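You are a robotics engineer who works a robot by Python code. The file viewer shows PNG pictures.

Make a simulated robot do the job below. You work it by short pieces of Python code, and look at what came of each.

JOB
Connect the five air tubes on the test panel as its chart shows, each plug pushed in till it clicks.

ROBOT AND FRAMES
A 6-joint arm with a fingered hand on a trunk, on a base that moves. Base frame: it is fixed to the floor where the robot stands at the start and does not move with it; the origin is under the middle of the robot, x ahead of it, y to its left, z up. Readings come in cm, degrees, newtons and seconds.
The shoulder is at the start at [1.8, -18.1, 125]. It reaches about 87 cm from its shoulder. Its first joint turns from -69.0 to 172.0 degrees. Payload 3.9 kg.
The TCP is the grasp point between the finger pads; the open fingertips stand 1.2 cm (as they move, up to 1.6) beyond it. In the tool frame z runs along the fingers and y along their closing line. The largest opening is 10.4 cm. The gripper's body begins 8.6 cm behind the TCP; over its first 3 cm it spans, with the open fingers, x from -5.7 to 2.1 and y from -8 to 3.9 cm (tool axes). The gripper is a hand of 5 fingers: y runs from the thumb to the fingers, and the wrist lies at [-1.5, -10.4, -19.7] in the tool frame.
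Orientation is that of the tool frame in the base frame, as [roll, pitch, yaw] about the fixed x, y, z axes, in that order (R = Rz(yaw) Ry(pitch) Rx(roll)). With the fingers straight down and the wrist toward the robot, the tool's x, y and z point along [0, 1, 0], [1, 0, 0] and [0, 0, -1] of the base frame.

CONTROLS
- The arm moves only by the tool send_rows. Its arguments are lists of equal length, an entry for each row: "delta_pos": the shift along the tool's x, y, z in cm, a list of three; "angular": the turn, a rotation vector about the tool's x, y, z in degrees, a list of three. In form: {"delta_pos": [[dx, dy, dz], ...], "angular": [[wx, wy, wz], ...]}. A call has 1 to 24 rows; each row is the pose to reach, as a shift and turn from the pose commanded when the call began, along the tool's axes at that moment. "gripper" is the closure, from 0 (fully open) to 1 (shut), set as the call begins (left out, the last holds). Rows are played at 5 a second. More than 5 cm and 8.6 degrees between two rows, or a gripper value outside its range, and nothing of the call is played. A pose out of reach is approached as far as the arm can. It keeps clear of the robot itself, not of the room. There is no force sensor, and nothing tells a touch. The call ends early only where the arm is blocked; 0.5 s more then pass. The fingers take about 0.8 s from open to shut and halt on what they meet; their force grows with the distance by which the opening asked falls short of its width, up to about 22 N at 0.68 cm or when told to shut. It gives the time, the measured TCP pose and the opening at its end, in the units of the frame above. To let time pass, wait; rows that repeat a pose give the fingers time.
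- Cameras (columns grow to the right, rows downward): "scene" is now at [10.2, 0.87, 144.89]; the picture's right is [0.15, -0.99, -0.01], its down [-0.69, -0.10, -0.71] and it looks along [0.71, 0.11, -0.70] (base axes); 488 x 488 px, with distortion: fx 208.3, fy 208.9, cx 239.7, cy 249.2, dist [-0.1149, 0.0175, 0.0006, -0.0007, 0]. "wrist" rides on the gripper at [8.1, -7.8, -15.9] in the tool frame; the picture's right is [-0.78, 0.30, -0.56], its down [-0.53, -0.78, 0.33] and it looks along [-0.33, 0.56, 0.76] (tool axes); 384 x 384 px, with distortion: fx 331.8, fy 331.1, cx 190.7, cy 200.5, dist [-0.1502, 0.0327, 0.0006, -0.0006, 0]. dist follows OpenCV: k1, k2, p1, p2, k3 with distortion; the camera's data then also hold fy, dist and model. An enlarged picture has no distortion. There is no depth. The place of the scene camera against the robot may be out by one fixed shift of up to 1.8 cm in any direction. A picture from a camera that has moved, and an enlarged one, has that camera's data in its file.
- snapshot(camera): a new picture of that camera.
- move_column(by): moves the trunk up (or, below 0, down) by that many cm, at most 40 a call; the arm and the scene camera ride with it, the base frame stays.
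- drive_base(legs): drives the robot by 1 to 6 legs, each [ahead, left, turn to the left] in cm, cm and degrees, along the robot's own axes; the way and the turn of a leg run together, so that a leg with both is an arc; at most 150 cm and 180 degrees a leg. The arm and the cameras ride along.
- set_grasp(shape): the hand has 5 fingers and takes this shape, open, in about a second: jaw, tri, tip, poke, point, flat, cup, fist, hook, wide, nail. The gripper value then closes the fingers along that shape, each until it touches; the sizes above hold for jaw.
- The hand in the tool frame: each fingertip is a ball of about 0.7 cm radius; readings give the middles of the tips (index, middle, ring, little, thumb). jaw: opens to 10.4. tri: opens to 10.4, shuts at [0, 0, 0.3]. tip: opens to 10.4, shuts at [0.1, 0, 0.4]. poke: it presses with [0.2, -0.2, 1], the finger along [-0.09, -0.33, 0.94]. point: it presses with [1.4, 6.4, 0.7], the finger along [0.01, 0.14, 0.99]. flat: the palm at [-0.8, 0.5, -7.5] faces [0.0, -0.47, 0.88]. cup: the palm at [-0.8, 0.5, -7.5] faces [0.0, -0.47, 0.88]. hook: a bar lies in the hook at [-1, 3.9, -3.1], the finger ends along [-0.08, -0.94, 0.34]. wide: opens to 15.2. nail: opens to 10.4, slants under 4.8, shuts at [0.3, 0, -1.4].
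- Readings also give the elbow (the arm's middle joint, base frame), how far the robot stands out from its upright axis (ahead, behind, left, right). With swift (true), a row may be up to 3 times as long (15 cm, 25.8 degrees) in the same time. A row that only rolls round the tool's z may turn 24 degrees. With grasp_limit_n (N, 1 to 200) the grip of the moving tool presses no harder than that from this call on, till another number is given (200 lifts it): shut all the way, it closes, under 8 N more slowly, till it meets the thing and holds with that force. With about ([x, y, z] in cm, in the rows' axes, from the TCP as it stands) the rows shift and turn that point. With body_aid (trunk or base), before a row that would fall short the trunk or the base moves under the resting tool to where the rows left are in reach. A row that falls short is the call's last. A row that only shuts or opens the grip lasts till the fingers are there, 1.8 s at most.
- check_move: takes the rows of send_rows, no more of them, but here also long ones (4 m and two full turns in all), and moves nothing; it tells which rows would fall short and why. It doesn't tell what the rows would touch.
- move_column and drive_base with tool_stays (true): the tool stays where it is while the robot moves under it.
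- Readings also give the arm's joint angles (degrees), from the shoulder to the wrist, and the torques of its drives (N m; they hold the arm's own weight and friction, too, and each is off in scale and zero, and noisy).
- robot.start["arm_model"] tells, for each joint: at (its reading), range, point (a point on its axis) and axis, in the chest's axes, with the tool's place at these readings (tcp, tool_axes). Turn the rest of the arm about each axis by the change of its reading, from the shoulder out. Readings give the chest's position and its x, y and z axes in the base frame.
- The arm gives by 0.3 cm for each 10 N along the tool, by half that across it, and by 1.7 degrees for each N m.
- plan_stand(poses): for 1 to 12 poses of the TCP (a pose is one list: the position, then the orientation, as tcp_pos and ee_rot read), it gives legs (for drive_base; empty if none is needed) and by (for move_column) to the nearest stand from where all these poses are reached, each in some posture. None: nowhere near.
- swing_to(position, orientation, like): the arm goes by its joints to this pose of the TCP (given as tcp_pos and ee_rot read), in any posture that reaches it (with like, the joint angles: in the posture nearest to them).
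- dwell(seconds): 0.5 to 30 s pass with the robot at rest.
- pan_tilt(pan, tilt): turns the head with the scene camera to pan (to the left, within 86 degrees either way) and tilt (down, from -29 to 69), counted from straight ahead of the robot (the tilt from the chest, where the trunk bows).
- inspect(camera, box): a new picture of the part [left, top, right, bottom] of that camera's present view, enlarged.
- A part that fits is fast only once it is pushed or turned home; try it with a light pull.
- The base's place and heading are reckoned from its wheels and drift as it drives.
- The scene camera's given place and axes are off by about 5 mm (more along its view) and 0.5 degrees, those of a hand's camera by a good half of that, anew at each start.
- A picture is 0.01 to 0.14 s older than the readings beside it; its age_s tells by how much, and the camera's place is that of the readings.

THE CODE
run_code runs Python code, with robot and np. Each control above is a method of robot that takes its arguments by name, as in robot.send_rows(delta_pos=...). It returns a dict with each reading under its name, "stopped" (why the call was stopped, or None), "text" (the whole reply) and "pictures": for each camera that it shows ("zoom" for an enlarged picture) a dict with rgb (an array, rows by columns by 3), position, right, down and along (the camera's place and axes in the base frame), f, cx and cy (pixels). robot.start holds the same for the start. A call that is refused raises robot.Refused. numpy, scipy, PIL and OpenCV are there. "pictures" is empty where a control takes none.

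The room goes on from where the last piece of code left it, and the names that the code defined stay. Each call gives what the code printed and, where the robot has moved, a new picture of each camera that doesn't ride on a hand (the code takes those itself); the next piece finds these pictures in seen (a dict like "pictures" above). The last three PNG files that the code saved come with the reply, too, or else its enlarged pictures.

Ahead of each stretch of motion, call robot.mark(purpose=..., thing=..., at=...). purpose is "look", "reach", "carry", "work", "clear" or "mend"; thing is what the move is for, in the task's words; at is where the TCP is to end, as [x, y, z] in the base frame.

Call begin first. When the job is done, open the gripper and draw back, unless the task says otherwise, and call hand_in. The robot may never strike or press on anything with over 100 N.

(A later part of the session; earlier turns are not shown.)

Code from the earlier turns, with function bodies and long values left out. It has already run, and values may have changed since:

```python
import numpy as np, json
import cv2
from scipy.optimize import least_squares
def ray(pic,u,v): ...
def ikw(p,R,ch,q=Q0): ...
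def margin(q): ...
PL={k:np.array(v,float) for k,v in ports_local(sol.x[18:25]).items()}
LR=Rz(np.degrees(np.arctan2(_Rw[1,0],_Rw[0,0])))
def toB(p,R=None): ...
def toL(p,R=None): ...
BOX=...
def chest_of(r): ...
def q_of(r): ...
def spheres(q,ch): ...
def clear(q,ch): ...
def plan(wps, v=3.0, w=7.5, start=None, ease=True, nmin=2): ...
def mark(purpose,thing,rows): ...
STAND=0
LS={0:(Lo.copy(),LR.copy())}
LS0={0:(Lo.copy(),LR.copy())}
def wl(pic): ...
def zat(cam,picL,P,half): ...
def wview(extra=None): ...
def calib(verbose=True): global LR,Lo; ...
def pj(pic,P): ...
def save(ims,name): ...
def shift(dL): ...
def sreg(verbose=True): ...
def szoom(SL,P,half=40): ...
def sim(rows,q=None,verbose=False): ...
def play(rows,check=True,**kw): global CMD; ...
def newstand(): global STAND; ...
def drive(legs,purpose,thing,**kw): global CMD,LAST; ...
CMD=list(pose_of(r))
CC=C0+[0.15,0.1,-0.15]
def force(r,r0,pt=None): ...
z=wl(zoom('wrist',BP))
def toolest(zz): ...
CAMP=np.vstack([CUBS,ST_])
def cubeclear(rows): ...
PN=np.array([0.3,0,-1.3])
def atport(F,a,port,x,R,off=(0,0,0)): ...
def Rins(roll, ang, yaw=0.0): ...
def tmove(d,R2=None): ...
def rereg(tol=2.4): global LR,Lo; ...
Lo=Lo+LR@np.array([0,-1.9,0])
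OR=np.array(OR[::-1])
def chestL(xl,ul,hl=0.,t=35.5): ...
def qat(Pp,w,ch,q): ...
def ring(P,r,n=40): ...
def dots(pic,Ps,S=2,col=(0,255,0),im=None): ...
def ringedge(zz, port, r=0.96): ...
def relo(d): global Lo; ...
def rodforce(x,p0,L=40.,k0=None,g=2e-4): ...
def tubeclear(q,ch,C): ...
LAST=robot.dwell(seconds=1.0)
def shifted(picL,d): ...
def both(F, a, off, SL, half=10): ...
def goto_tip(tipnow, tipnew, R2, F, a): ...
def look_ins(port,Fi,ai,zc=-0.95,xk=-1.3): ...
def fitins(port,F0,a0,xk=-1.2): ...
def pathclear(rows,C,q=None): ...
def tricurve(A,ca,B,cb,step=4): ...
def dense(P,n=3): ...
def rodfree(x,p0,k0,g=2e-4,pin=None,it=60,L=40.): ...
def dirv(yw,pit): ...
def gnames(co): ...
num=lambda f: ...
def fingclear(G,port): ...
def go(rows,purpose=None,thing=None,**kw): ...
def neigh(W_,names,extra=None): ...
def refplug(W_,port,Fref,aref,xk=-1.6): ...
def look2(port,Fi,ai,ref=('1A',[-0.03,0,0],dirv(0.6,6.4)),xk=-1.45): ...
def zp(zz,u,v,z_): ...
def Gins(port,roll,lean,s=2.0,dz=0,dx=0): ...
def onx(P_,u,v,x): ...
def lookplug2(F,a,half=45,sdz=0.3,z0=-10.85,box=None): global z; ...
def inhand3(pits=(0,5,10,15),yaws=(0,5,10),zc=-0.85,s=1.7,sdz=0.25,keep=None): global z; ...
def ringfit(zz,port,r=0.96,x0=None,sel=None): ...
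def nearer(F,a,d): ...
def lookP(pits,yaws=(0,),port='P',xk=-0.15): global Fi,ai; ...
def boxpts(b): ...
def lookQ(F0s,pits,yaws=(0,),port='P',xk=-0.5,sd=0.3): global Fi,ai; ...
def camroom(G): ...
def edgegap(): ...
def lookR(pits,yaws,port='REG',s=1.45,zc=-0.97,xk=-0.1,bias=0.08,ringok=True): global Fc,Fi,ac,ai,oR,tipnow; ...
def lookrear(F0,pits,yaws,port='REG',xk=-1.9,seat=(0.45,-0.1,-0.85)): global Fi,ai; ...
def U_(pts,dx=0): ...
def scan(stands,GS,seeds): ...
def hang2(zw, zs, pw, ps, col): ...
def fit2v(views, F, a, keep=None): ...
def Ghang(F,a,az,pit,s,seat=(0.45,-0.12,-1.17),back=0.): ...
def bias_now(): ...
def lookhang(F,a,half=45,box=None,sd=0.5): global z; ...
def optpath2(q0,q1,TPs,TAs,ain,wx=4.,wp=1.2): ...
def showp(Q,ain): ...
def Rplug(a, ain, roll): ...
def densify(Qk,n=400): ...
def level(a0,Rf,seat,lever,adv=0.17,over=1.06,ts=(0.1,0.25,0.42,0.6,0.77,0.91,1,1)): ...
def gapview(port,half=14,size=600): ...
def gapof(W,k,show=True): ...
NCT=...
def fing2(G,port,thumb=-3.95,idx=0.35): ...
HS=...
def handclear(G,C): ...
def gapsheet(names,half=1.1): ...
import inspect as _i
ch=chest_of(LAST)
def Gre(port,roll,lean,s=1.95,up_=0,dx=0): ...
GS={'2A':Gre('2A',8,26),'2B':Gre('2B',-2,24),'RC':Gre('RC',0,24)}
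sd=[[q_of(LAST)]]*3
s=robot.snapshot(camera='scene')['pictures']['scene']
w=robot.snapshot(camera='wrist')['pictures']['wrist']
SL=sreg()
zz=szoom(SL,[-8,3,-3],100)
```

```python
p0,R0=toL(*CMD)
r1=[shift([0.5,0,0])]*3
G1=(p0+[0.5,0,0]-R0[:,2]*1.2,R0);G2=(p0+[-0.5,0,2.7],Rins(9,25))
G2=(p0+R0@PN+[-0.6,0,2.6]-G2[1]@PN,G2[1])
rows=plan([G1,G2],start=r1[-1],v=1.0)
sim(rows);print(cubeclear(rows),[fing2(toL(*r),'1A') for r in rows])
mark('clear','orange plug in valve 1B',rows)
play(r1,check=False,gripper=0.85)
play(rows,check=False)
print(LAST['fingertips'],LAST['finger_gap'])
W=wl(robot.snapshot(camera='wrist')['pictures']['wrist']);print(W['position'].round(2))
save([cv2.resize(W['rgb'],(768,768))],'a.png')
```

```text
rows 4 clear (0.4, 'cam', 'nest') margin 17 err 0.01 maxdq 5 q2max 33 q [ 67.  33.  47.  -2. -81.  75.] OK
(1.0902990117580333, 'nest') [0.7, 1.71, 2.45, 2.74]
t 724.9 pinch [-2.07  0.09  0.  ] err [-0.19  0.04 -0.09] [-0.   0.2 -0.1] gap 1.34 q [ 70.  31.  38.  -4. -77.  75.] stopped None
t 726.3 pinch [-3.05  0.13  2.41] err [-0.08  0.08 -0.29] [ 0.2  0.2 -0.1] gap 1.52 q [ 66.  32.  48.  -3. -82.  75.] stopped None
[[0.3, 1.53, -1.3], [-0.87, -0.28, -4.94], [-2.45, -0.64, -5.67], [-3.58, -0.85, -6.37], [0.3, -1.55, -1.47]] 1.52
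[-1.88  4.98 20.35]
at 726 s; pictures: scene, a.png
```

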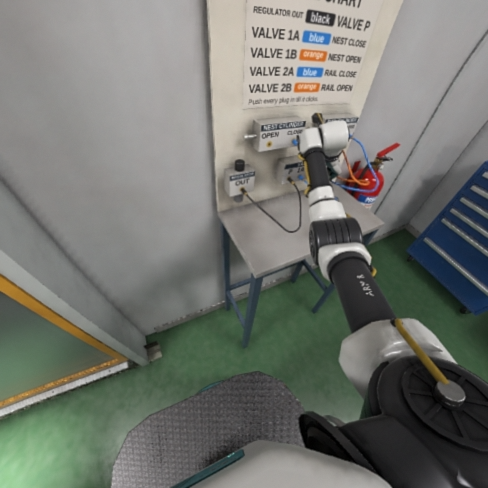

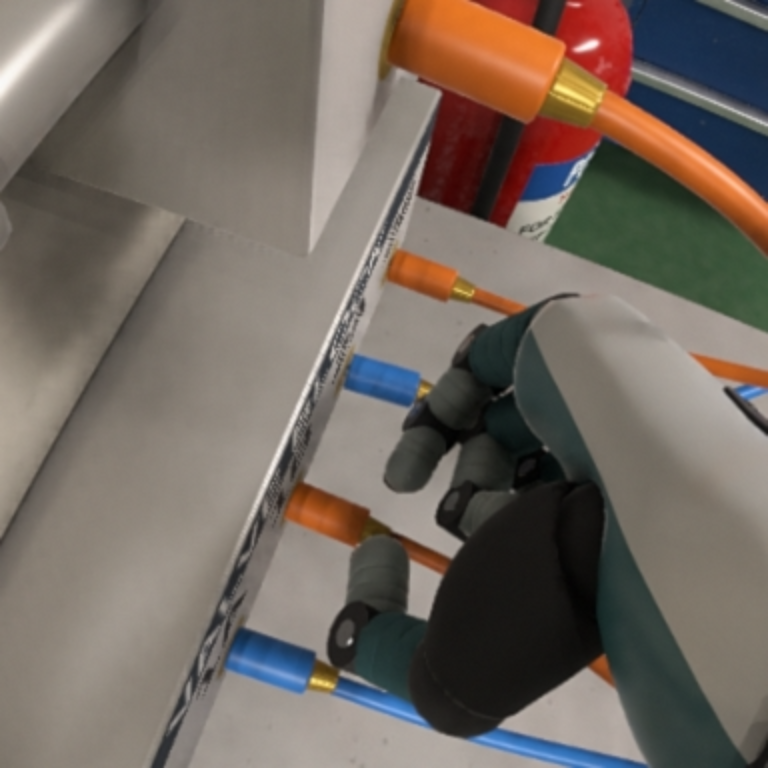

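```python
ims=gapsheet(['1A','1B','2A','2B','RO']);save(ims,'a.png')
W=wl(robot.snapshot(camera='wrist')['pictures']['wrist'])
ims=[gapof(W,k) for k in ['1B','2A','2B']];save(ims,'b.png')
print(OR.round(1)[::max(1,len(OR)//12)])
```

```text
camera [-1.9  5.  20.4]
1A angle 5.3
1B angle 5.1
2A angle 4.8
2B angle 4.3
RO angle 9.7
1B gap 0.04 side [0.02 0.03] [-2.5 -1.1] score 52 ring length 1.92
2A gap 0.13 side [-0.05 -0.05] [5.1 2.4] score 66 ring length 1.87
2B gap 0.11 side [0.03 0.02] [-0.9 -0.8] score 70 ring length 1.87
[[ -3.7  -3.9  13.6]
 [ -6.5  -3.8  12.9]
 [ -8.6  -3.8  11.9]
 [-10.3  -3.6  10.9]
 [-12.3  -3.3   9.8]
 [-14.2  -2.8   8.7]
 [-16.1  -2.4   7.8]
 [-18.5  -2.4   7.3]
 [-20.2  -3.6   7. ]
 [-20.   -5.7   6.7]
 [-14.5  -8.5   3.7]
 [ -8.1  -9.5   0.4]
 [ -3.5  -9.6   0. ]]
at 726 s; pictures: a.png, b.png
```

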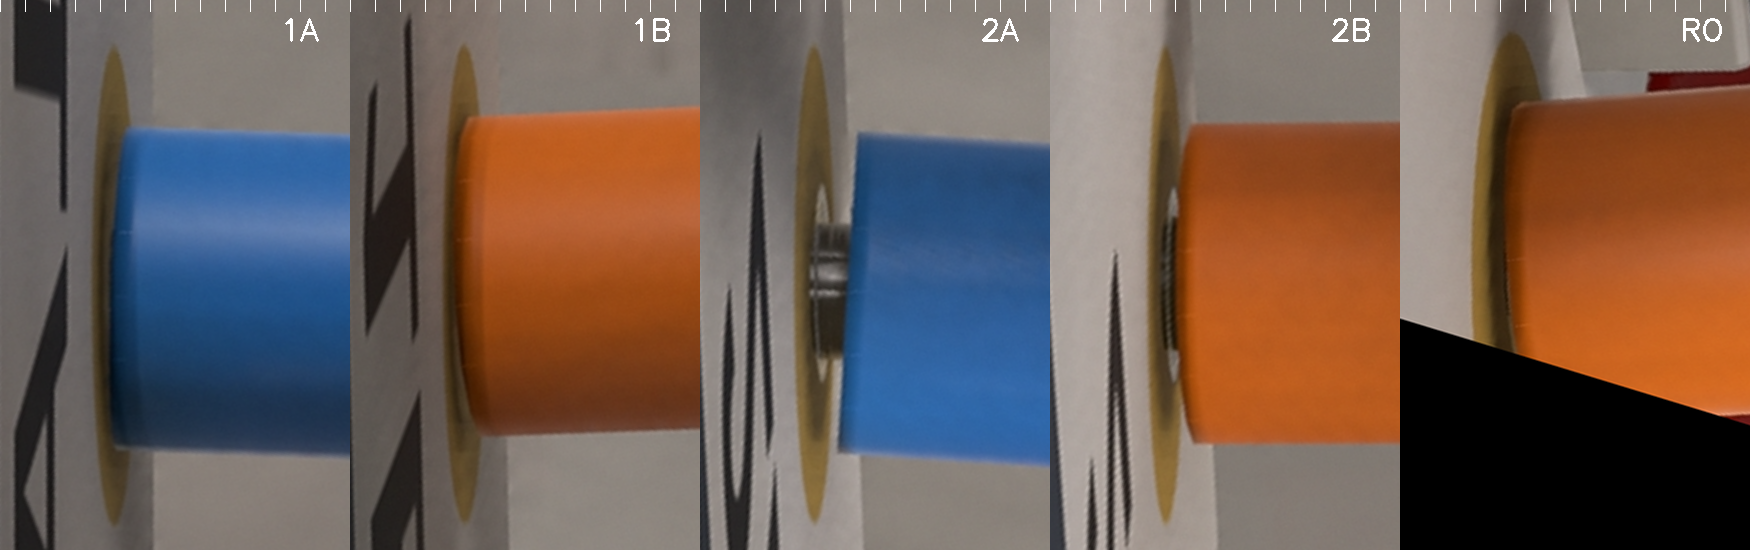

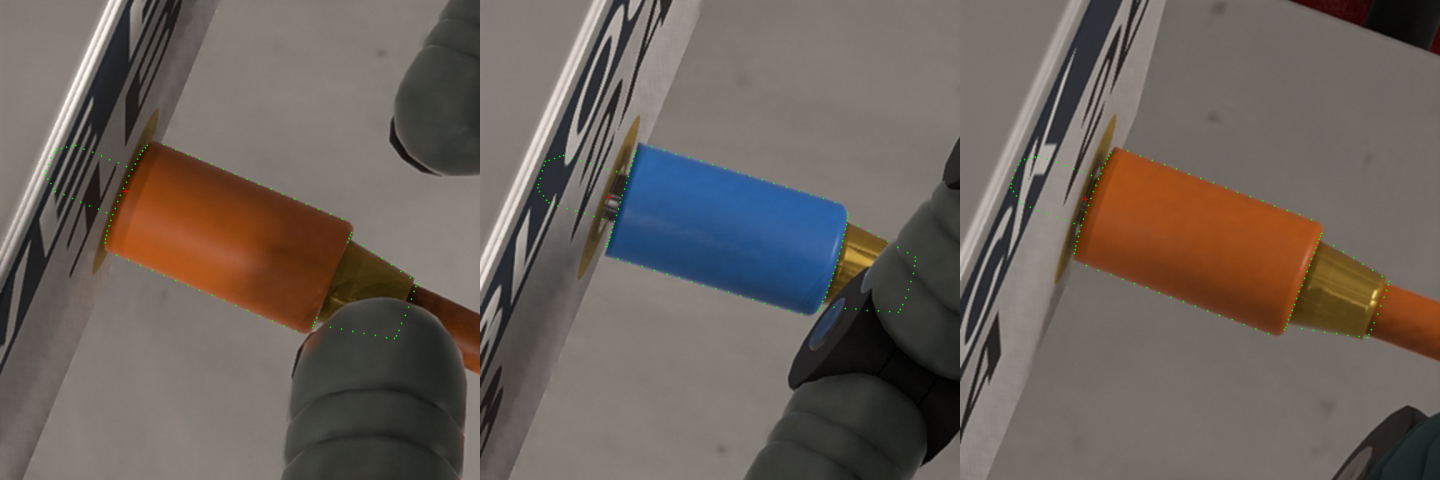

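```python
print(HS.round(1));print(CAMP.min(0).round(1),CAMP.max(0).round(1))
W=wl(robot.snapshot(camera='wrist')['pictures']['wrist']);SL=sreg(False)
a=dots(W,OR) ;zz=szoom(SL,[-10,-5,6],50);b=dots(zz,OR);save([cv2.resize(a,(768,768)),cv2.resize(b,(768,768))],'a.png')
for port,rolls in (('2A',(0,4,8)),('2B',(-8,-3,2,8,15,25))):
  for roll in rolls:
    for lean in (26,32,40):
        G=Gre(port,roll,lean);c=G[0]+CAMP@G[1].T
        print(port,roll,lean,'tube',handclear(G,OR[:len(OR)*7//12]),'nb',fing2(G,'1B' if port=='2A' else '2A'),'cube',np.round(cubeclear([toB(*G)])[0],1),cubeclear([toB(*G)])[1],'cam-tube %.1f'%np.linalg.norm(c[:,None]-OR[None],axis=2).min())
```

```text
[[  0.5   4.3  -3.5   0.8]
 [ -1.2   3.7  -3.5   0.8]
 [ -2.9   3.5  -3.7   0.8]
 [ -4.3   2.8  -4.4   0.8]
 [  0.6   3.2  -7.6   1.1]
 [ -1.2   3.2  -7.8   1.1]
 [ -2.9   2.9  -8.    1.1]
 [ -4.4   2.3  -8.3   1.1]
 [  0.2  -4.   -1.8   0.8]
 [  0.2  -4.2  -3.7   1. ]
 [  0.5  -4.6  -6.2   1.8]
 [ -1.5  -1.  -10.    3.3]
 [ -1.5  -4.5 -12.    3.6]
 [ -1.5  -6.8 -14.5   3.7]]
[  1.6 -10.1 -18.7] [ 10.4  -6.5 -15.1]
2A 0 26 tube (0.2, 12) nb -0.29 cube 1.8 rod1 cam-tube 7.0
2A 0 32 tube (0.3, 12) nb -0.14 cube 3.5 rail cam-tube 6.8
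2A 0 40 tube (0.4, 12) nb -0.18 cube 5.3 rail cam-tube 6.8
2A 4 26 tube (-0.4, 12) nb -0.08 cube 1.6 rail cam-tube 6.3
2A 4 32 tube (-0.3, 12) nb 0.07 cube 2.6 rail cam-tube 6.1
2A 4 40 tube (-0.1, 12) nb 0.01 cube 4.8 rail cam-tube 6.2
2A 8 26 tube (-1.0, 12) nb 0.15 cube 0.4 rail cam-tube 5.6
2A 8 32 tube (-0.9, 12) nb 0.3 cube 2.1 rail cam-tube 5.6
2A 8 40 tube (-0.6, 12) nb 0.23 cube 4.5 rail cam-tube 5.6
2B -8 26 tube (-1.6, 13) nb -0.56 cube 0.5 rail cam-tube 4.0
2B -8 32 tube (-1.8, 13) nb -0.37 cube 2.1 rail cam-tube 3.9
2B -8 40 tube (-1.9, 13) nb -0.36 cube 3.7 plugRO cam-tube 3.6
2B -3 26 tube (-2.6, 13) nb -0.42 cube 0.2 rail cam-tube 3.3
2B -3 32 tube (-2.7, 13) nb -0.26 cube 2.0 rail cam-tube 3.2
2B -3 40 tube (-2.7, 13) nb -0.29 cube 3.0 plugRO cam-tube 3.0
2B 2 26 tube (-3.5, 13) nb -0.19 cube 0.2 rail cam-tube 2.8
2B 2 32 tube (-3.7, 13) nb -0.04 cube 2.0 rail cam-tube 2.8
2B 2 40 tube (-3.5, 13) nb -0.09 cube 2.8 plugRO cam-tube 2.7
2B 8 26 tube (-2.9, 13) nb 0.15 cube 0.2 rail cam-tube 2.7
2B 8 32 tube (-3.0, 13) nb 0.3 cube 2.0 rail cam-tube 2.7
2B 8 40 tube (-3.1, 13) nb 0.23 cube 2.9 plugRO cam-tube 2.6
2B 15 26 tube (-1.4, 13) nb 0.6 cube 0.2 rail cam-tube 3.6
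2B 15 32 tube (-1.6, 13) nb 0.74 cube 2.0 rail cam-tube 3.6
2B 15 40 tube (-1.9, 13) nb 0.67 cube 3.5 plugRO cam-tube 3.4
2B 25 26 tube (0.8, 13) nb 1.28 cube 0.2 rail cam-tube 5.8
2B 25 32 tube (0.5, 13) nb 1.41 cube 2.0 rail cam-tube 5.6
2B 25 40 tube (0.0, 13) nb 1.33 cube 4.5 rail cam-tube 5.2
at 726 s; pictures: a.png
```

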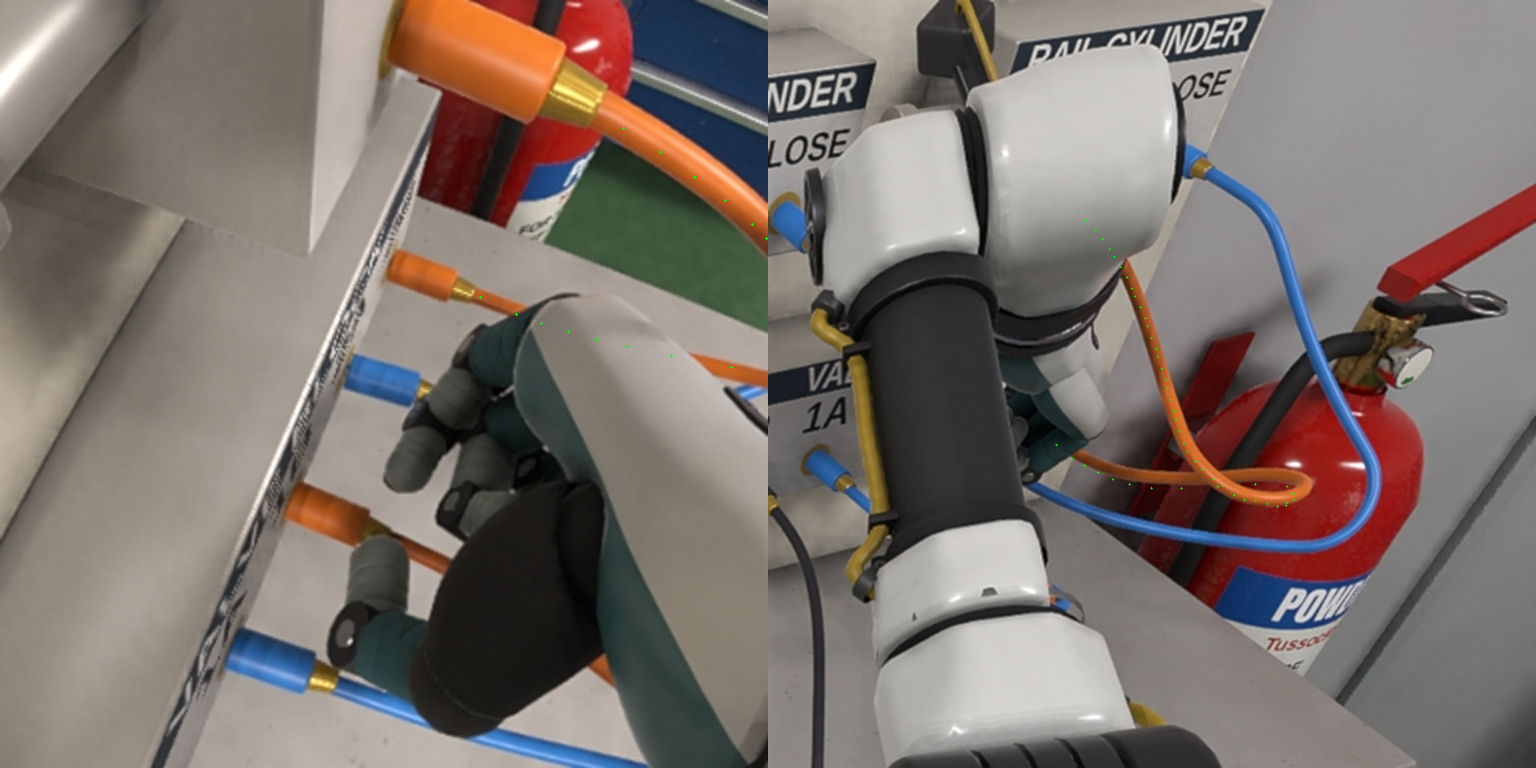

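```python
for ul in (60,56,52,48):
    c_=chestL(-66,ul,0,28);q,er=ikw(*CMD,c_,q_of(LAST));S=spheres(q,c_);print(ul,q.round(0),round(er,2),clear(q,c_),tubeclear(q,c_,NCT),[(n,c.round(0).tolist()) for n,c,r in S if n in('elbow','motor')])
print(LAST['robot x, y, heading'],toL(np.array(LAST['robot x, y, heading'][:2]+[0.])).round(1))
GS={'2A':Gre('2A',4,31),'2B':Gre('2B',1,31),'RC':Gre('RC',0,24)}
scan([(-66,48,0,28)],GS,[[q_of(LAST)]]*3)
Fo,ao=np.array([-27.7,5.5,-27.3]),np.array([-0.12,0.16,-0.98]);ao/=np.linalg.norm(ao)
GS={'hang':Ghang(Fo,ao,-76,14,1.65),'NO':Gre('NO',-10,22),'NOt':atport(np.array([2.1,-0.1,-1.3]),np.array([1,0,0.]),'NO',-2,Rplug(dirv(15,27),np.array([1,0,0.]),-10))}
scan([(-66,60,0,35.5),(-66,48,0,35.5),(-66,48,0,28)],GS,[[[-17,21,82,-71,-37,28]],[q_of(LAST)],[q_of(LAST)]])
```

```text
60 [ 67.  32.  49.  -2. -83.  76.] 0.01 (np.float64(0.9), 'cam', 'nest') (2.3, 'flange') [('motor', [-14.0, 11.0, 25.0]), ('elbow', [-36.0, 25.0, 9.0])]
56 [ 62.  30.  60.  -3. -89.  79.] 0.02 (np.float64(0.9), 'cam', 'nest') (2.3, 'flange') [('motor', [-14.0, 11.0, 25.0]), ('elbow', [-36.0, 22.0, 6.0])]
52 [ 59.  26.  67.  -5. -94.  81.] 0.0 (np.float64(0.9), 'cam', 'nest') (2.3, 'flange') [('motor', [-14.0, 11.0, 25.0]), ('elbow', [-36.0, 19.0, 4.0])]
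48 [ 57.  22.  73.  -8. -98.  83.] 0.0 (np.float64(0.9), 'cam', 'nest') (2.3, 'flange') [('motor', [-14.0, 11.0, 25.0]), ('elbow', [-36.0, 18.0, 3.0])]
[8.68, 74.37, -6.2] [-65.8  60.2 -97.6]
-66 48 0 28: 
    2A [52, 27, 70, -8, -84, 86] e0.0 m31 c0.9 pip
    2B [54, 30, 63, -7, -77, 84] e0.0 m38 c1.0 cam
    RC [83, 29, 40, -17, -83, 69] e0.0 m20 c2.2 pip
-66 60 0 35.5: 
    hang [-9, 30, 62, -81, -22, 50] e0.0 m42 c3.1 palm
    NO [56, 6, 68, -41, -93, 78] e0.0 m22 c2.1 pip
    NOt [45, 10, 85, -32, -88, 73] e0.0 m27 c4.0 pip
-66 48 0 35.5: 
    hang [-12, 15, 75, -76, -30, 30] e0.0 m38 c3.1 palm
    NO [56, -9, 68, -54, -97, 82] e0.0 m14 c2.1 pip
    NOt [45, -8, 85, -50, -89, 74] e0.0 m15 c4.0 pip
-66 48 0 28: 
    hang [-16, 17, 97, -55, -38, 7] e0.0 m40 c3.1 palm
    NO [67, -9, 72, -55, -104, 74] e0.0 m11 c2.1 pip
    NOt [57, -8, 90, -51, -98, 65] e0.0 m15 c4.0 pip
at 726 s; pictures: none, as the robot has not moved
```

```python
pre=toL(*CMD)
r=drive([[0,-12,0]],'reach','blue plug in valve 2A',tool_stays=True);ch=chest_of(LAST)
print(q_of(LAST).round(0),(toL(*CMD)[0]-pre[0]).round(2))
W=wview() if False else None
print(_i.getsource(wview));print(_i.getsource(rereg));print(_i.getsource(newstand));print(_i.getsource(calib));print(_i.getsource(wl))
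w=robot.snapshot(camera='wrist')['pictures']['wrist'];save([cv2.resize(w['rgb'],(768,768))],'a.png')
```

```text
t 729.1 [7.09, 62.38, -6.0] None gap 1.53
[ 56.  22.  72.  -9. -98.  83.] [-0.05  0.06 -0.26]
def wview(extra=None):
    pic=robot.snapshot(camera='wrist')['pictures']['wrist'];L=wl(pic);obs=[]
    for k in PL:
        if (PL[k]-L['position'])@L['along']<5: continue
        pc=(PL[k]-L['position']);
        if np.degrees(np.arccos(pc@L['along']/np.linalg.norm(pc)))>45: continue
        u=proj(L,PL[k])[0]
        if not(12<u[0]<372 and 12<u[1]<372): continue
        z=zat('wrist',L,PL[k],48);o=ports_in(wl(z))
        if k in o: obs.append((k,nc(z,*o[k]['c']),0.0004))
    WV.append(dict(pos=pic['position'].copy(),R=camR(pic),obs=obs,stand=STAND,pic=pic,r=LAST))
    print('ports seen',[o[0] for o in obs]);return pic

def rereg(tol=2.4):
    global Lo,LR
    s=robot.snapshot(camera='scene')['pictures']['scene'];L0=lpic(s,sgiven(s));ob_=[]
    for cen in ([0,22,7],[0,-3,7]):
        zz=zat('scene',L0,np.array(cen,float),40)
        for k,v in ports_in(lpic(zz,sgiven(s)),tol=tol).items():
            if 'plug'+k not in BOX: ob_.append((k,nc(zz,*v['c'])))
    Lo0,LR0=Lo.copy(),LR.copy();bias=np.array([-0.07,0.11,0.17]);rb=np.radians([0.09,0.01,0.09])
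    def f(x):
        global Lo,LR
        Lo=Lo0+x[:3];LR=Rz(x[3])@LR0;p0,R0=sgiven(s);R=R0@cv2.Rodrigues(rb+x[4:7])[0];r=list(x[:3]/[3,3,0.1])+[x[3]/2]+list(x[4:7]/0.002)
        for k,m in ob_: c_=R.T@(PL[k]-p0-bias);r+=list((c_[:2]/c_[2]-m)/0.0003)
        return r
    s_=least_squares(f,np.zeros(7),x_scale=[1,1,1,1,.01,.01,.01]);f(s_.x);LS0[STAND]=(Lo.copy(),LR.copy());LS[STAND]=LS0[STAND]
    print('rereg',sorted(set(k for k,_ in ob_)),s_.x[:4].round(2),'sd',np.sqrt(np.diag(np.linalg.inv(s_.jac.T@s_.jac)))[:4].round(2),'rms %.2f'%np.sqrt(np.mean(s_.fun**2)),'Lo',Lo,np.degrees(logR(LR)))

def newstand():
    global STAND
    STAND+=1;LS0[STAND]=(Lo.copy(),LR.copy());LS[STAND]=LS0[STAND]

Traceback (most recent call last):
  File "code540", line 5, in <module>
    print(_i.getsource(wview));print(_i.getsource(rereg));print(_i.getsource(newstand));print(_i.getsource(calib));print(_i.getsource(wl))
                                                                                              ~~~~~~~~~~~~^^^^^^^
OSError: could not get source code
at 729 s; pictures: scene
```

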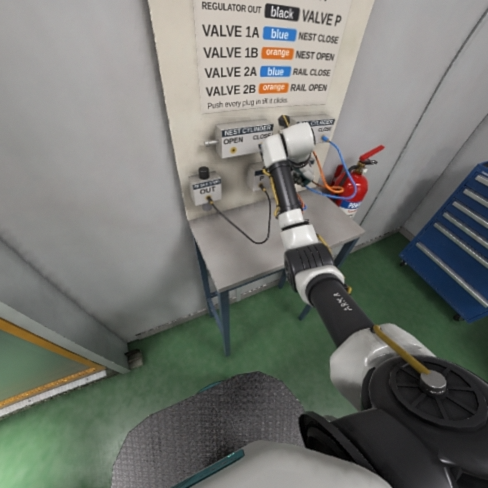

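```python
def ringcen(W,k,half=2.0):
    D=np.linalg.norm(PL[k]-W['position']);q=wl(zat('wrist',W,PL[k]+[-0.3,0,0],int(round(332*half/D))))
    v=PL[k]-W['position'];v/=np.linalg.norm(v);im=cv2.GaussianBlur(q['rgb'].astype(np.float32),(0,0),0.6);y=np.minimum(im[...,0],im[...,1]*1.3)-im[...,2];ok=(y>25)&(im[...,1]>0.68*im[...,0])&(im[...,1]<0.95*im[...,0])
    c0=pj(q,PL[k])[0];e3=np.cross(v,[1,0,0]);e3/=np.linalg.norm(e3);e=pj(q,PL[k]+e3)[0]-c0;L_=np.linalg.norm(e);e/=L_;n=np.array([-e[1],e[0]])
    vv,uu=np.nonzero(ok);U=np.c_[uu,vv]-c0;m=(np.abs(U@e)<1.7*L_)&(np.abs(U@n)<1.0*L_);U=U[m];s=U@e;lo,hi=np.percentile(s,[0.3,99.7])
    cen=c0+(U[s<lo+0.12*L_].mean(0)+U[s>hi-0.12*L_].mean(0))/2;o,d=ray(q,*cen);return o,d,(hi-lo)/L_,dots(q,[o+d*D,PL[k]])
def ringreg(names,apply=True,sd=(1,1,0.3)):
    global Lo
    W=wl(robot.snapshot(camera='wrist')['pictures']['wrist']);O=[(k,)+ringcen(W,k) for k in names];O2=[o for o in O if 1.7<o[3]<2.05]
    def f(x): return np.r_[np.concatenate([np.cross(PL[k]+x-o,d)/0.02 for k,o,d,_,_ in O2]),x/sd]
    s=least_squares(f,np.zeros(3));print('rings',[(o[0],round(o[3],2)) for o in O],'offset',s.x.round(2),'rms %.2f'%np.sqrt(np.mean(s.fun**2)))
    if apply: Lo=Lo+LR@s.x;LS0[STAND]=(Lo.copy(),LR.copy());LS[STAND]=LS0[STAND]
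    return [cv2.resize(o[4],(360,360)) for o in O]
save(ringreg(['1A','1B','2A','2B'],apply=False),'a.png')
W=wl(robot.snapshot(camera='wrist')['pictures']['wrist']);save([cv2.resize(dots(W,[PL[k] for k in PL]),(768,768))],'b.png')
```

```text
rings [('1A', np.float64(1.89)), ('1B', np.float64(1.9)), ('2A', np.float64(1.87)), ('2B', np.float64(1.87))] offset [-0.06 -0.21  0.05] rms 0.27
Traceback (most recent call last):
  File "code541", line 15, in <module>
    W=wl(robot.snapshot(camera='wrist')['pictures']['wrist']);save([cv2.resize(dots(W,[PL[k] for k in PL]),(768,768))],'b.png')
                                                                               ~~~~^^^^^^^^^^^^^^^^^^^^^^^
  File "code338", line 5, in dots
    for u in pj(pic,np.array(Ps)): cv2.circle(im,tuple(int(round(x)) for x in (u+.5)*S-.5),1,col,-1)
                                   ~~~~~~~~~~^^^^^^^^^^^^^^^^^^^^^^^^^^^^^^^^^^^^^^^^^^^^^^^^^^^^^^^
cv2.error: OpenCV(4.12.0) :-1: error: (-5:Bad argument) in function 'circle'
> Overload resolution failed:
>  - Can't parse 'center'. Sequence item with index 0 has a wrong type
>  - Can't parse 'center'. Sequence item with index 0 has a wrong type
at 729 s; pictures: a.png
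```

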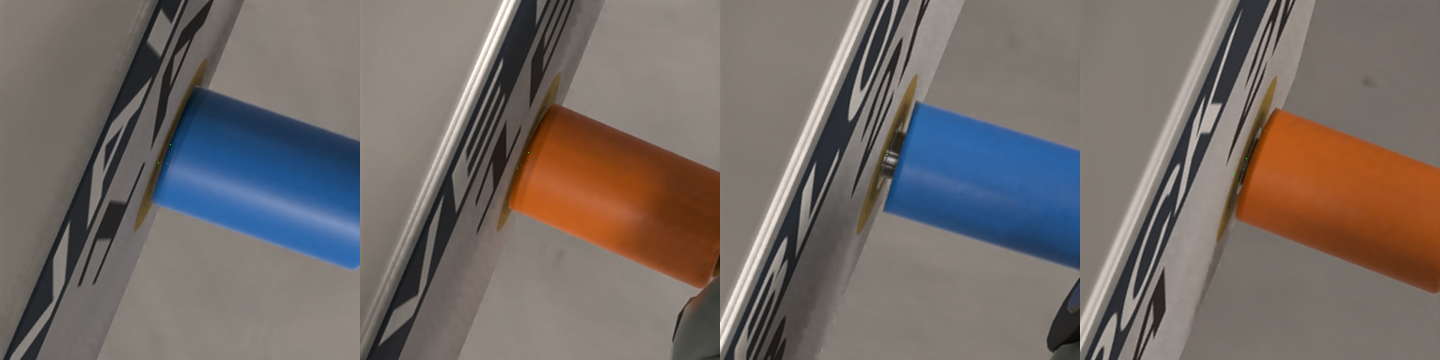

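```python
ringreg(['1A','1B','2A','2B']);b=bias_now();print('bias',b.round(2))
G=Gre('2A',4,28,s=2.03);Gh=(G[0]-b+[-0.1,0,1.3],G[1])
Gm=(G[0]-b+[-0.4,0.9,2.2],G[1])
rows=plan([Gm,Gh],v=1.6);sim(rows);print(cubeclear(rows),[(fing2(toL(*r),'1B'),fing2(toL(*r),'2A')) for r in rows],[toL(r[0]+r[1]@PN).round(1).tolist() for r in rows])
```

```text
rings [('1A', np.float64(1.89)), ('1B', np.float64(1.9)), ('2A', np.float64(1.86)), ('2B', np.float64(1.87))] offset [-0.06 -0.21  0.05] rms 0.26
bias [-0.1  -0.13  0.12]
rows 5 clear (1.0, 'cam', 'nest') margin 19 err 0.01 maxdq 3 q2max 27 q [ 55.  27.  66.  -9. -86.  83.] OK
(1.88009381470697, 'nest') [(3.08, 2.15), (2.65, 1.8), (1.95, 1.96), (1.38, 2.13), (1.03, 1.86)] [[-2.9, -0.5, 2.4], [-2.9, -1.9, 2.4], [-2.7, -3.2, 2.3], [-2.5, -4.5, 1.8], [-2.4, -4.8, 1.3]]
at 729 s; pictures: 2396_zoom.png, 2397_zoom.png, 2398_zoom.png
```

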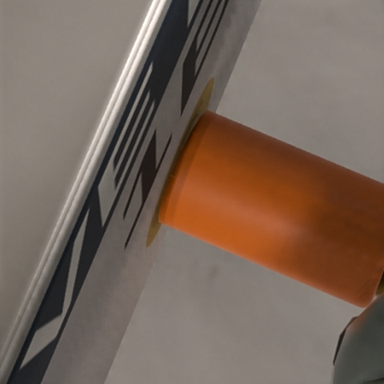

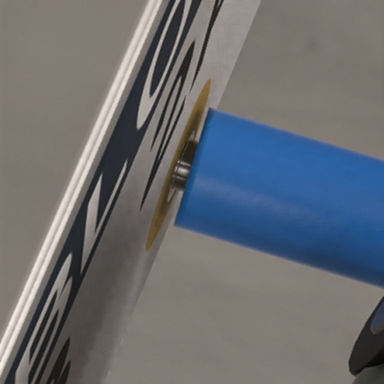

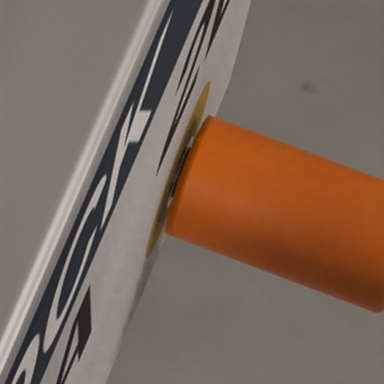

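```python
go(rows,'reach','blue plug in valve 2A',gripper=0.83)
F2,a2=lookhang(PL['2A']+[-0.13,0,0],dirv(4,2),half=45,sd=0.15)
W=wl(robot.snapshot(camera='wrist')['pictures']['wrist']);print(LAST['fingertips'])
save([z['im'],cv2.resize(W['rgb'],(z['im'].shape[0],)*2)],'a.png')
```

```text
rows 5 clear (1.0, 'cam', 'nest') margin 19 err 0.01 maxdq 3 q2max 27 q [ 55.  27.  66.  -9. -86.  83.] OK
t 730.6 pinch [-2.31 -4.73  1.44] err [0.07 0.05 0.12] [-0.1  0.2  0. ] gap 1.83 q [ 55.  26.  67.  -9. -87.  83.] stopped None
plug [-0.15 -4.85  0.18] [0.981 0.122 0.149] score 64 | tool F [1.77 0.01 0.99] [-8.2 19.4] at pinch [0.45 0.2  0.52]
[[0.23, 1.72, -1.34], [-1.01, -0.41, -4.66], [-2.46, -0.71, -5.65], [-3.7, -0.77, -6.16], [0.33, -1.63, -1.45]]
at 731 s; pictures: scene, a.png
```

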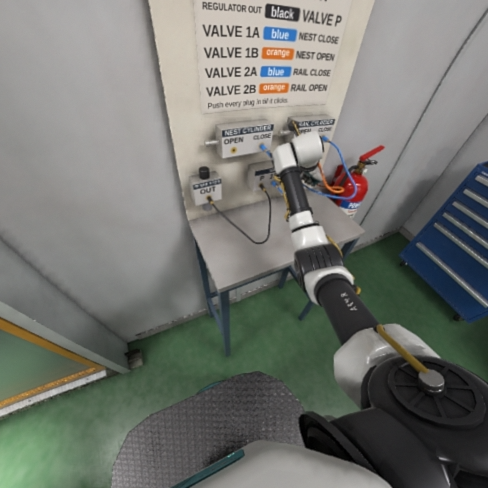

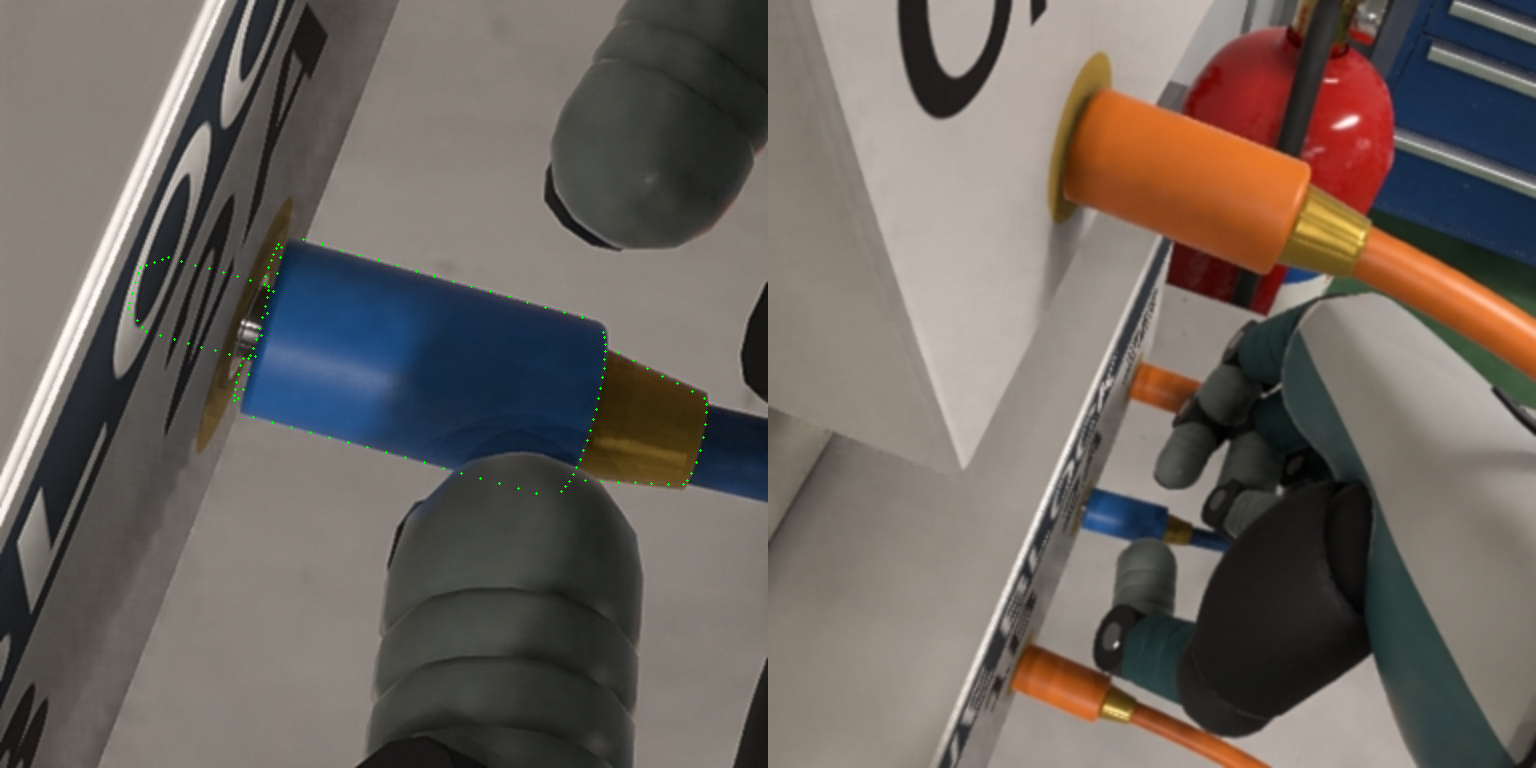

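```python
pt,Rt=toolest(z);F2=np.array([-0.13,-4.86,0.0]);a2=dirv(5,2)
S_=Rt.T@(F2-2.03*a2-pt);d=S_-np.array([0.45,-0.05,-1.05]);print(S_.round(2),d.round(2),(Rt@d).round(2))
Gt=tmove(d);rows=plan([toL(*Gt)],v=0.7)+[Gt]
print(cubeclear(rows),fing2(toL(*Gt),'1B'),fing2(toL(*Gt),'2B'))
go(rows,'reach','blue plug in valve 2A');T0q=LAST['joint torques']
lookQ([[2.25,-0.2,-0.1]],(24,28),(-5,),port='2A',xk=0.5,sd=0.15)
W=wl(robot.snapshot(camera='wrist')['pictures']['wrist'])
save([lookQ.im,cv2.resize(W['rgb'],(lookQ.im.shape[0],)*2)],'a.png')
```

```text
[-0.11  0.22  0.27] [-0.56  0.27  1.32] [ 0.11 -0.17 -1.44]
(1.7883007065235532, 'rail') -0.24 0.2
rows 5 clear (0.7, 'pip', 'plug2B') margin 29 err 0.01 maxdq 1 q2max 27 q [ 54.  27.  65.  -9. -84.  84.] OK
t 731.8 pinch [-2.55 -4.97 -0.04] err [-0.28 -0.03  0.07] [-0.1  0.2 -0.2] gap 1.75 q [ 54.  26.  66. -10. -85.  84.] stopped None
tool F [ 2.28 -0.16  0.02] [-7.8 22.4] score 83 at pinch [ 0.4   0.09 -0.77] | local F [-0.18 -0.01 -0.23] [6.4 5.5] force [0. 0. 0.] [0.22, 1.61, -1.44] [0.33, -1.63, -1.45] gap 1.75
at 732 s; pictures: scene, a.png
```

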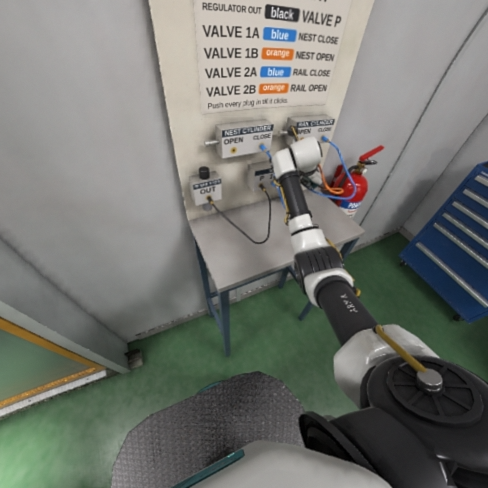

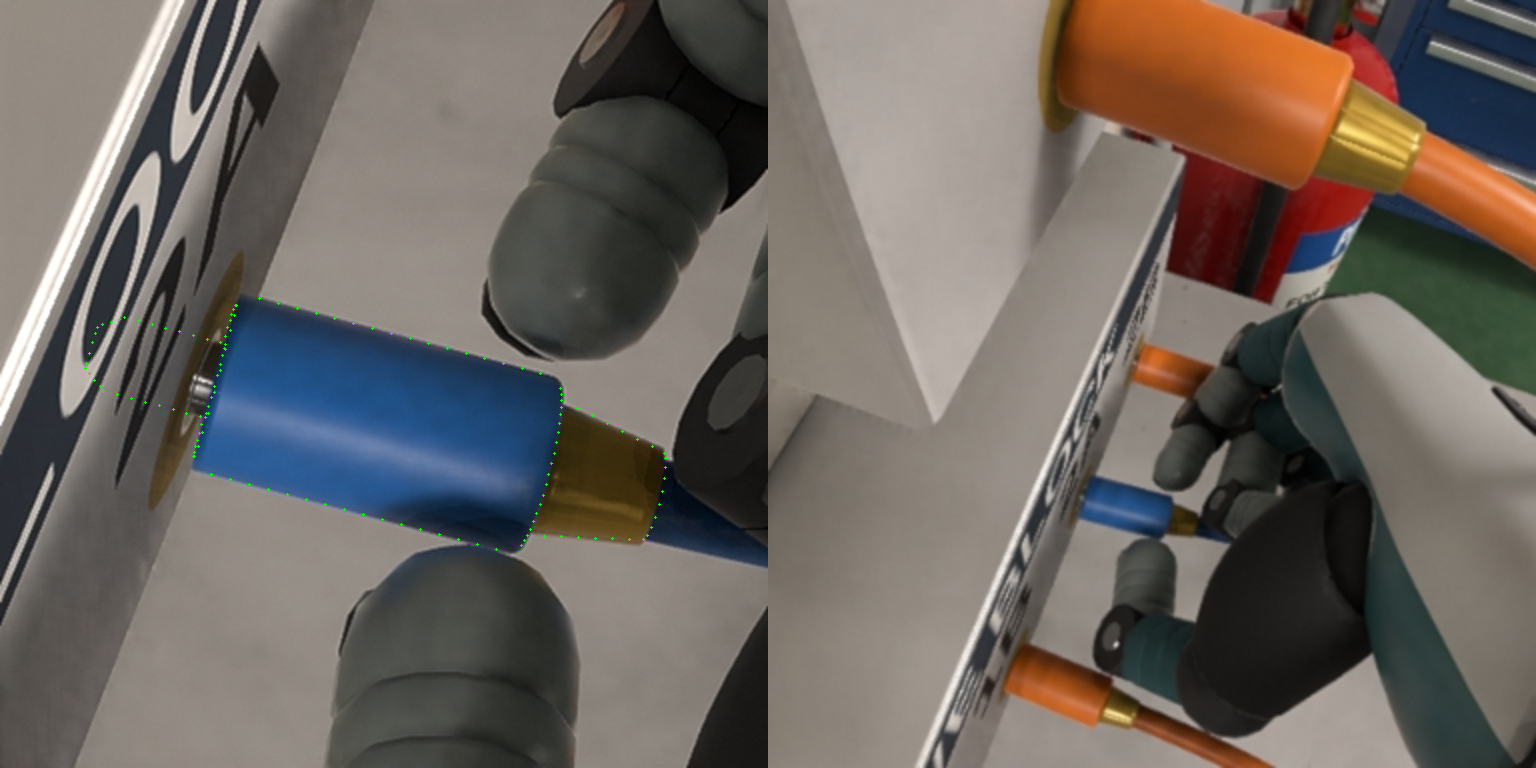

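```python
T0q=LAST['joint torques']
r0=[shift([0,0,-0.05])]*2
mark('work','blue plug in valve 2A',[shift([0.9,0.25,0.1])])
play(r0,check=False,gripper=1,grasp_limit_n=18)
print('force',force(LAST,T0q)[0],LAST['fingertips'][0],LAST['fingertips'][4])
rows=[shift([0.15,0.1,0.06]),shift([0.35,0.2,0.12]),shift([0.55,0.25,0.15]),shift([0.75,0.27,0.15]),shift([0.75,0.27,0.15])]
play(rows,check=False)
print('force',force(LAST,T0q)[0],LAST['fingertips'][0],LAST['fingertips'][4])
W=wl(robot.snapshot(camera='wrist')['pictures']['wrist']);im=gapof(W,'2A');ims=gapsheet(['1B','2A','2B']);save([cv2.resize(im,(550,550))]+ims,'a.png')
```

```text
t 733.5 pinch [-2.14 -5.   -0.04] err [ 0.12 -0.06  0.13] [-0.2  0.1  0.1] gap 0.8 q [ 54.  26.  66.  -9. -85.  84.] stopped None
force [-4.   2.5  1.3] [0.39, 1.05, -1.36] [0.27, -1.32, -1.55]
t 734.6 pinch [-1.94 -4.87  0.05] err [-0.43 -0.2   0.06] [-0.   0.3 -0.2] gap 0.73 q [ 55.  25.  64. -10. -84.  84.] stopped None
force [6.4 4.3 2. ] [0.29, 1.01, -1.37] [0.13, -1.17, -1.55]
2A gap -0.00 side [-0.05 -0.02] [4.1 6.2] score 41 ring length 1.83
camera [-1.5  1.6 17.4]
1B angle 5.0
2A angle 4.7
2B angle 4.2
at 735 s; pictures: scene, a.png
```

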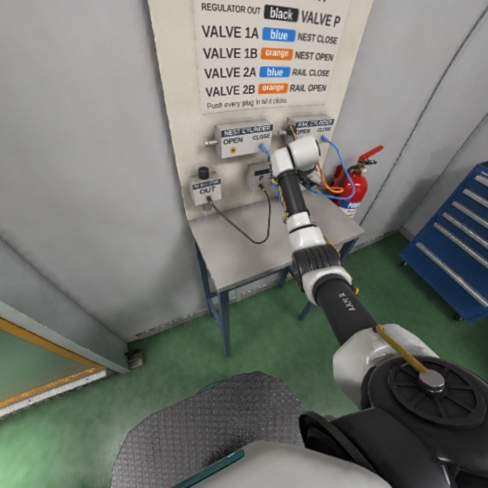

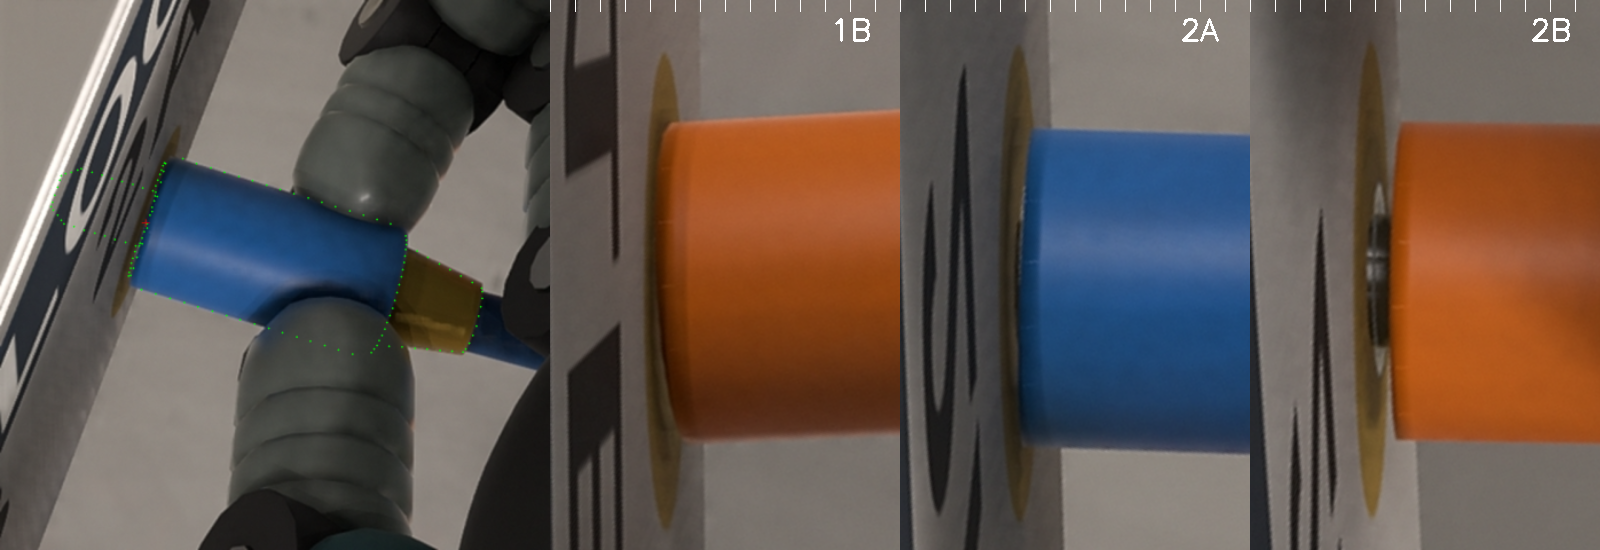

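```python
play([shift([0.2,0,0]),shift([0.32,0,0]),shift([0.32,0,0])],check=False)
print('force',force(LAST,T0q)[0]);i1=gapsheet(['2A'])
play([shift([-0.45,-0.05,0]),shift([-0.9,-0.08,-0.03]),shift([-1.3,-0.1,-0.05]),shift([-1.3,-0.1,-0.05])],check=False)
print('force',force(LAST,T0q)[0],LAST['fingertips'][0],LAST['fingertips'][4]);i2=gapsheet(['2A','2B'])
save(i1+i2,'a.png')
```

```text
t 735.6 pinch [-1.94 -4.92  0.08] err [-0.75 -0.25  0.09] [-0.2  0.3 -0.4] gap 0.73 q [ 56.  25.  63. -11. -84.  84.] stopped None
force [8.9 3.6 2.5]
camera [-1.5  1.6 17.5]
2A angle 4.7
t 736.4 pinch [-2.11 -4.79  0.01] err [ 0.39 -0.02  0.08] [-0.1  0.1  0. ] gap 0.66 q [ 54.  26.  67.  -9. -86.  84.] stopped None
force [-9.8  3.8  0.2] [0.38, 1.04, -1.4] [0.26, -1.29, -1.65]
camera [-1.8  1.7 17.4]
2A angle 5.6
2B angle 5.0
at 737 s; pictures: scene, a.png
```

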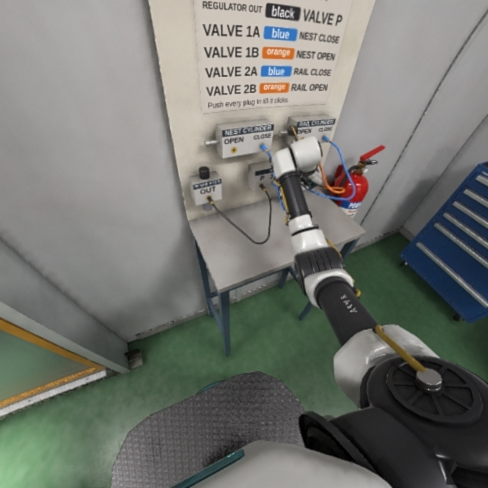

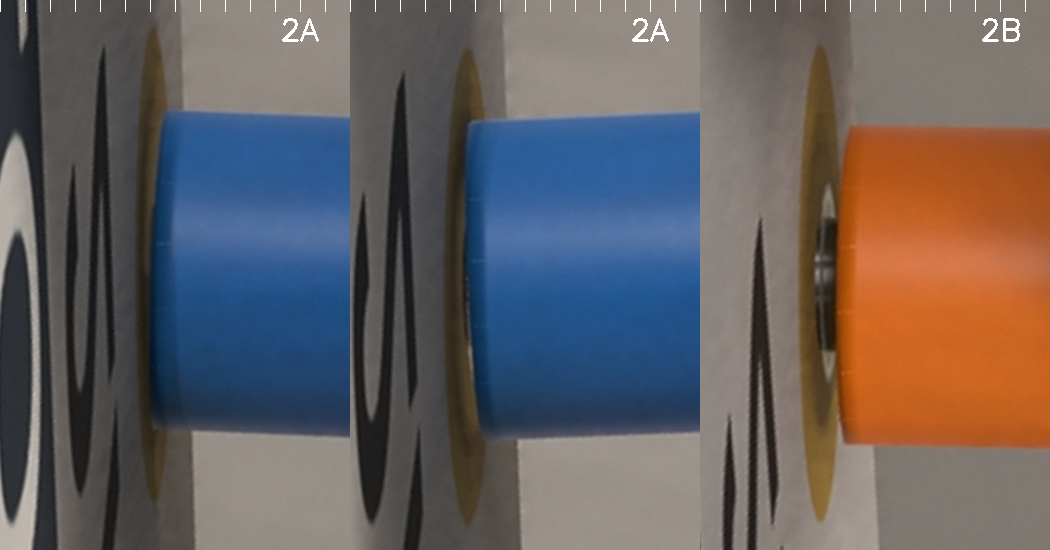

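```python
b=np.array([-0.25,-0.1,0.1])
r1=[shift([0.42,0,0])]*3;p0,R0=toL(*r1[-1])
G=Gre('2B',7,30,s=2.03);G=(G[0]-b+[0,0,-0.03],G[1]);Gh=(G[0]+[-0.2,0,1.2],G[1])
Rm=Rins(5.5,29.5);P0=p0+R0@PN
wps=[(p0+[-0.3,0,1.2],R0),(P0+[-0.6,-0.9,2.3]-Rm@PN,Rm),(G[0]+[-0.4,0.9,2.2],G[1]),Gh]
rows=plan(wps,start=r1[-1],v=1.5);sim(rows);print(cubeclear(rows),cubeclear([toB(*G)]),[toL(r[0]+r[1]@PN).round(1).tolist() for r in rows])
print(toL(*toB(*G))[0]+G[1]@CC)
mark('clear','blue plug in valve 2A',rows[:2])
play(r1,check=False,gripper=0.83)
mark('reach','orange plug in valve 2B',rows);play(rows,check=False)
W=wl(robot.snapshot(camera='wrist')['pictures']['wrist']);print(LAST['fingertips'],W['position'].round(2));SL=sreg(False)
save([cv2.resize(W['rgb'],(768,768)),cv2.resize(szoom(SL,[-10,-5,6],50)['rgb'],(768,768))],'a.png')
```

```text
rows 6 clear (0.7, 'cam', 'rail') margin 28 err 0.01 maxdq 3 q2max 32 q [ 58.  32.  59.  -2. -80.  82.] OK
(1.4533922847464773, 'rail') (1.253392284746475, 'rail') [[-2.3, -4.8, 0.8], [-2.6, -5.3, 2.0], [-2.7, -6.7, 2.2], [-2.6, -8.1, 2.2], [-2.4, -9.3, 1.7], [-2.3, -9.6, 1.2]]
[-2.727 -3.519 18.537]
t 738.0 pinch [-2.16 -4.82  0.1 ] err [-0.09 -0.05  0.17] [-0.1  0.2 -0. ] gap 1.64 q [ 54.  26.  66. -10. -85.  84.] stopped None
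t 739.7 pinch [-2.27 -9.5   1.3 ] err [0.06 0.11 0.1 ] [-0.4  0.2  0.1] gap 1.76 q [ 58.  31.  59.  -3. -81.  82.] stopped None
[[0.29, 1.59, -1.3], [-0.96, -0.37, -4.66], [-2.42, -0.68, -5.59], [-3.62, -0.8, -6.17], [0.33, -1.7, -1.55]] [-2.66 -3.92 18.99]
at 740 s; pictures: scene, a.png
```

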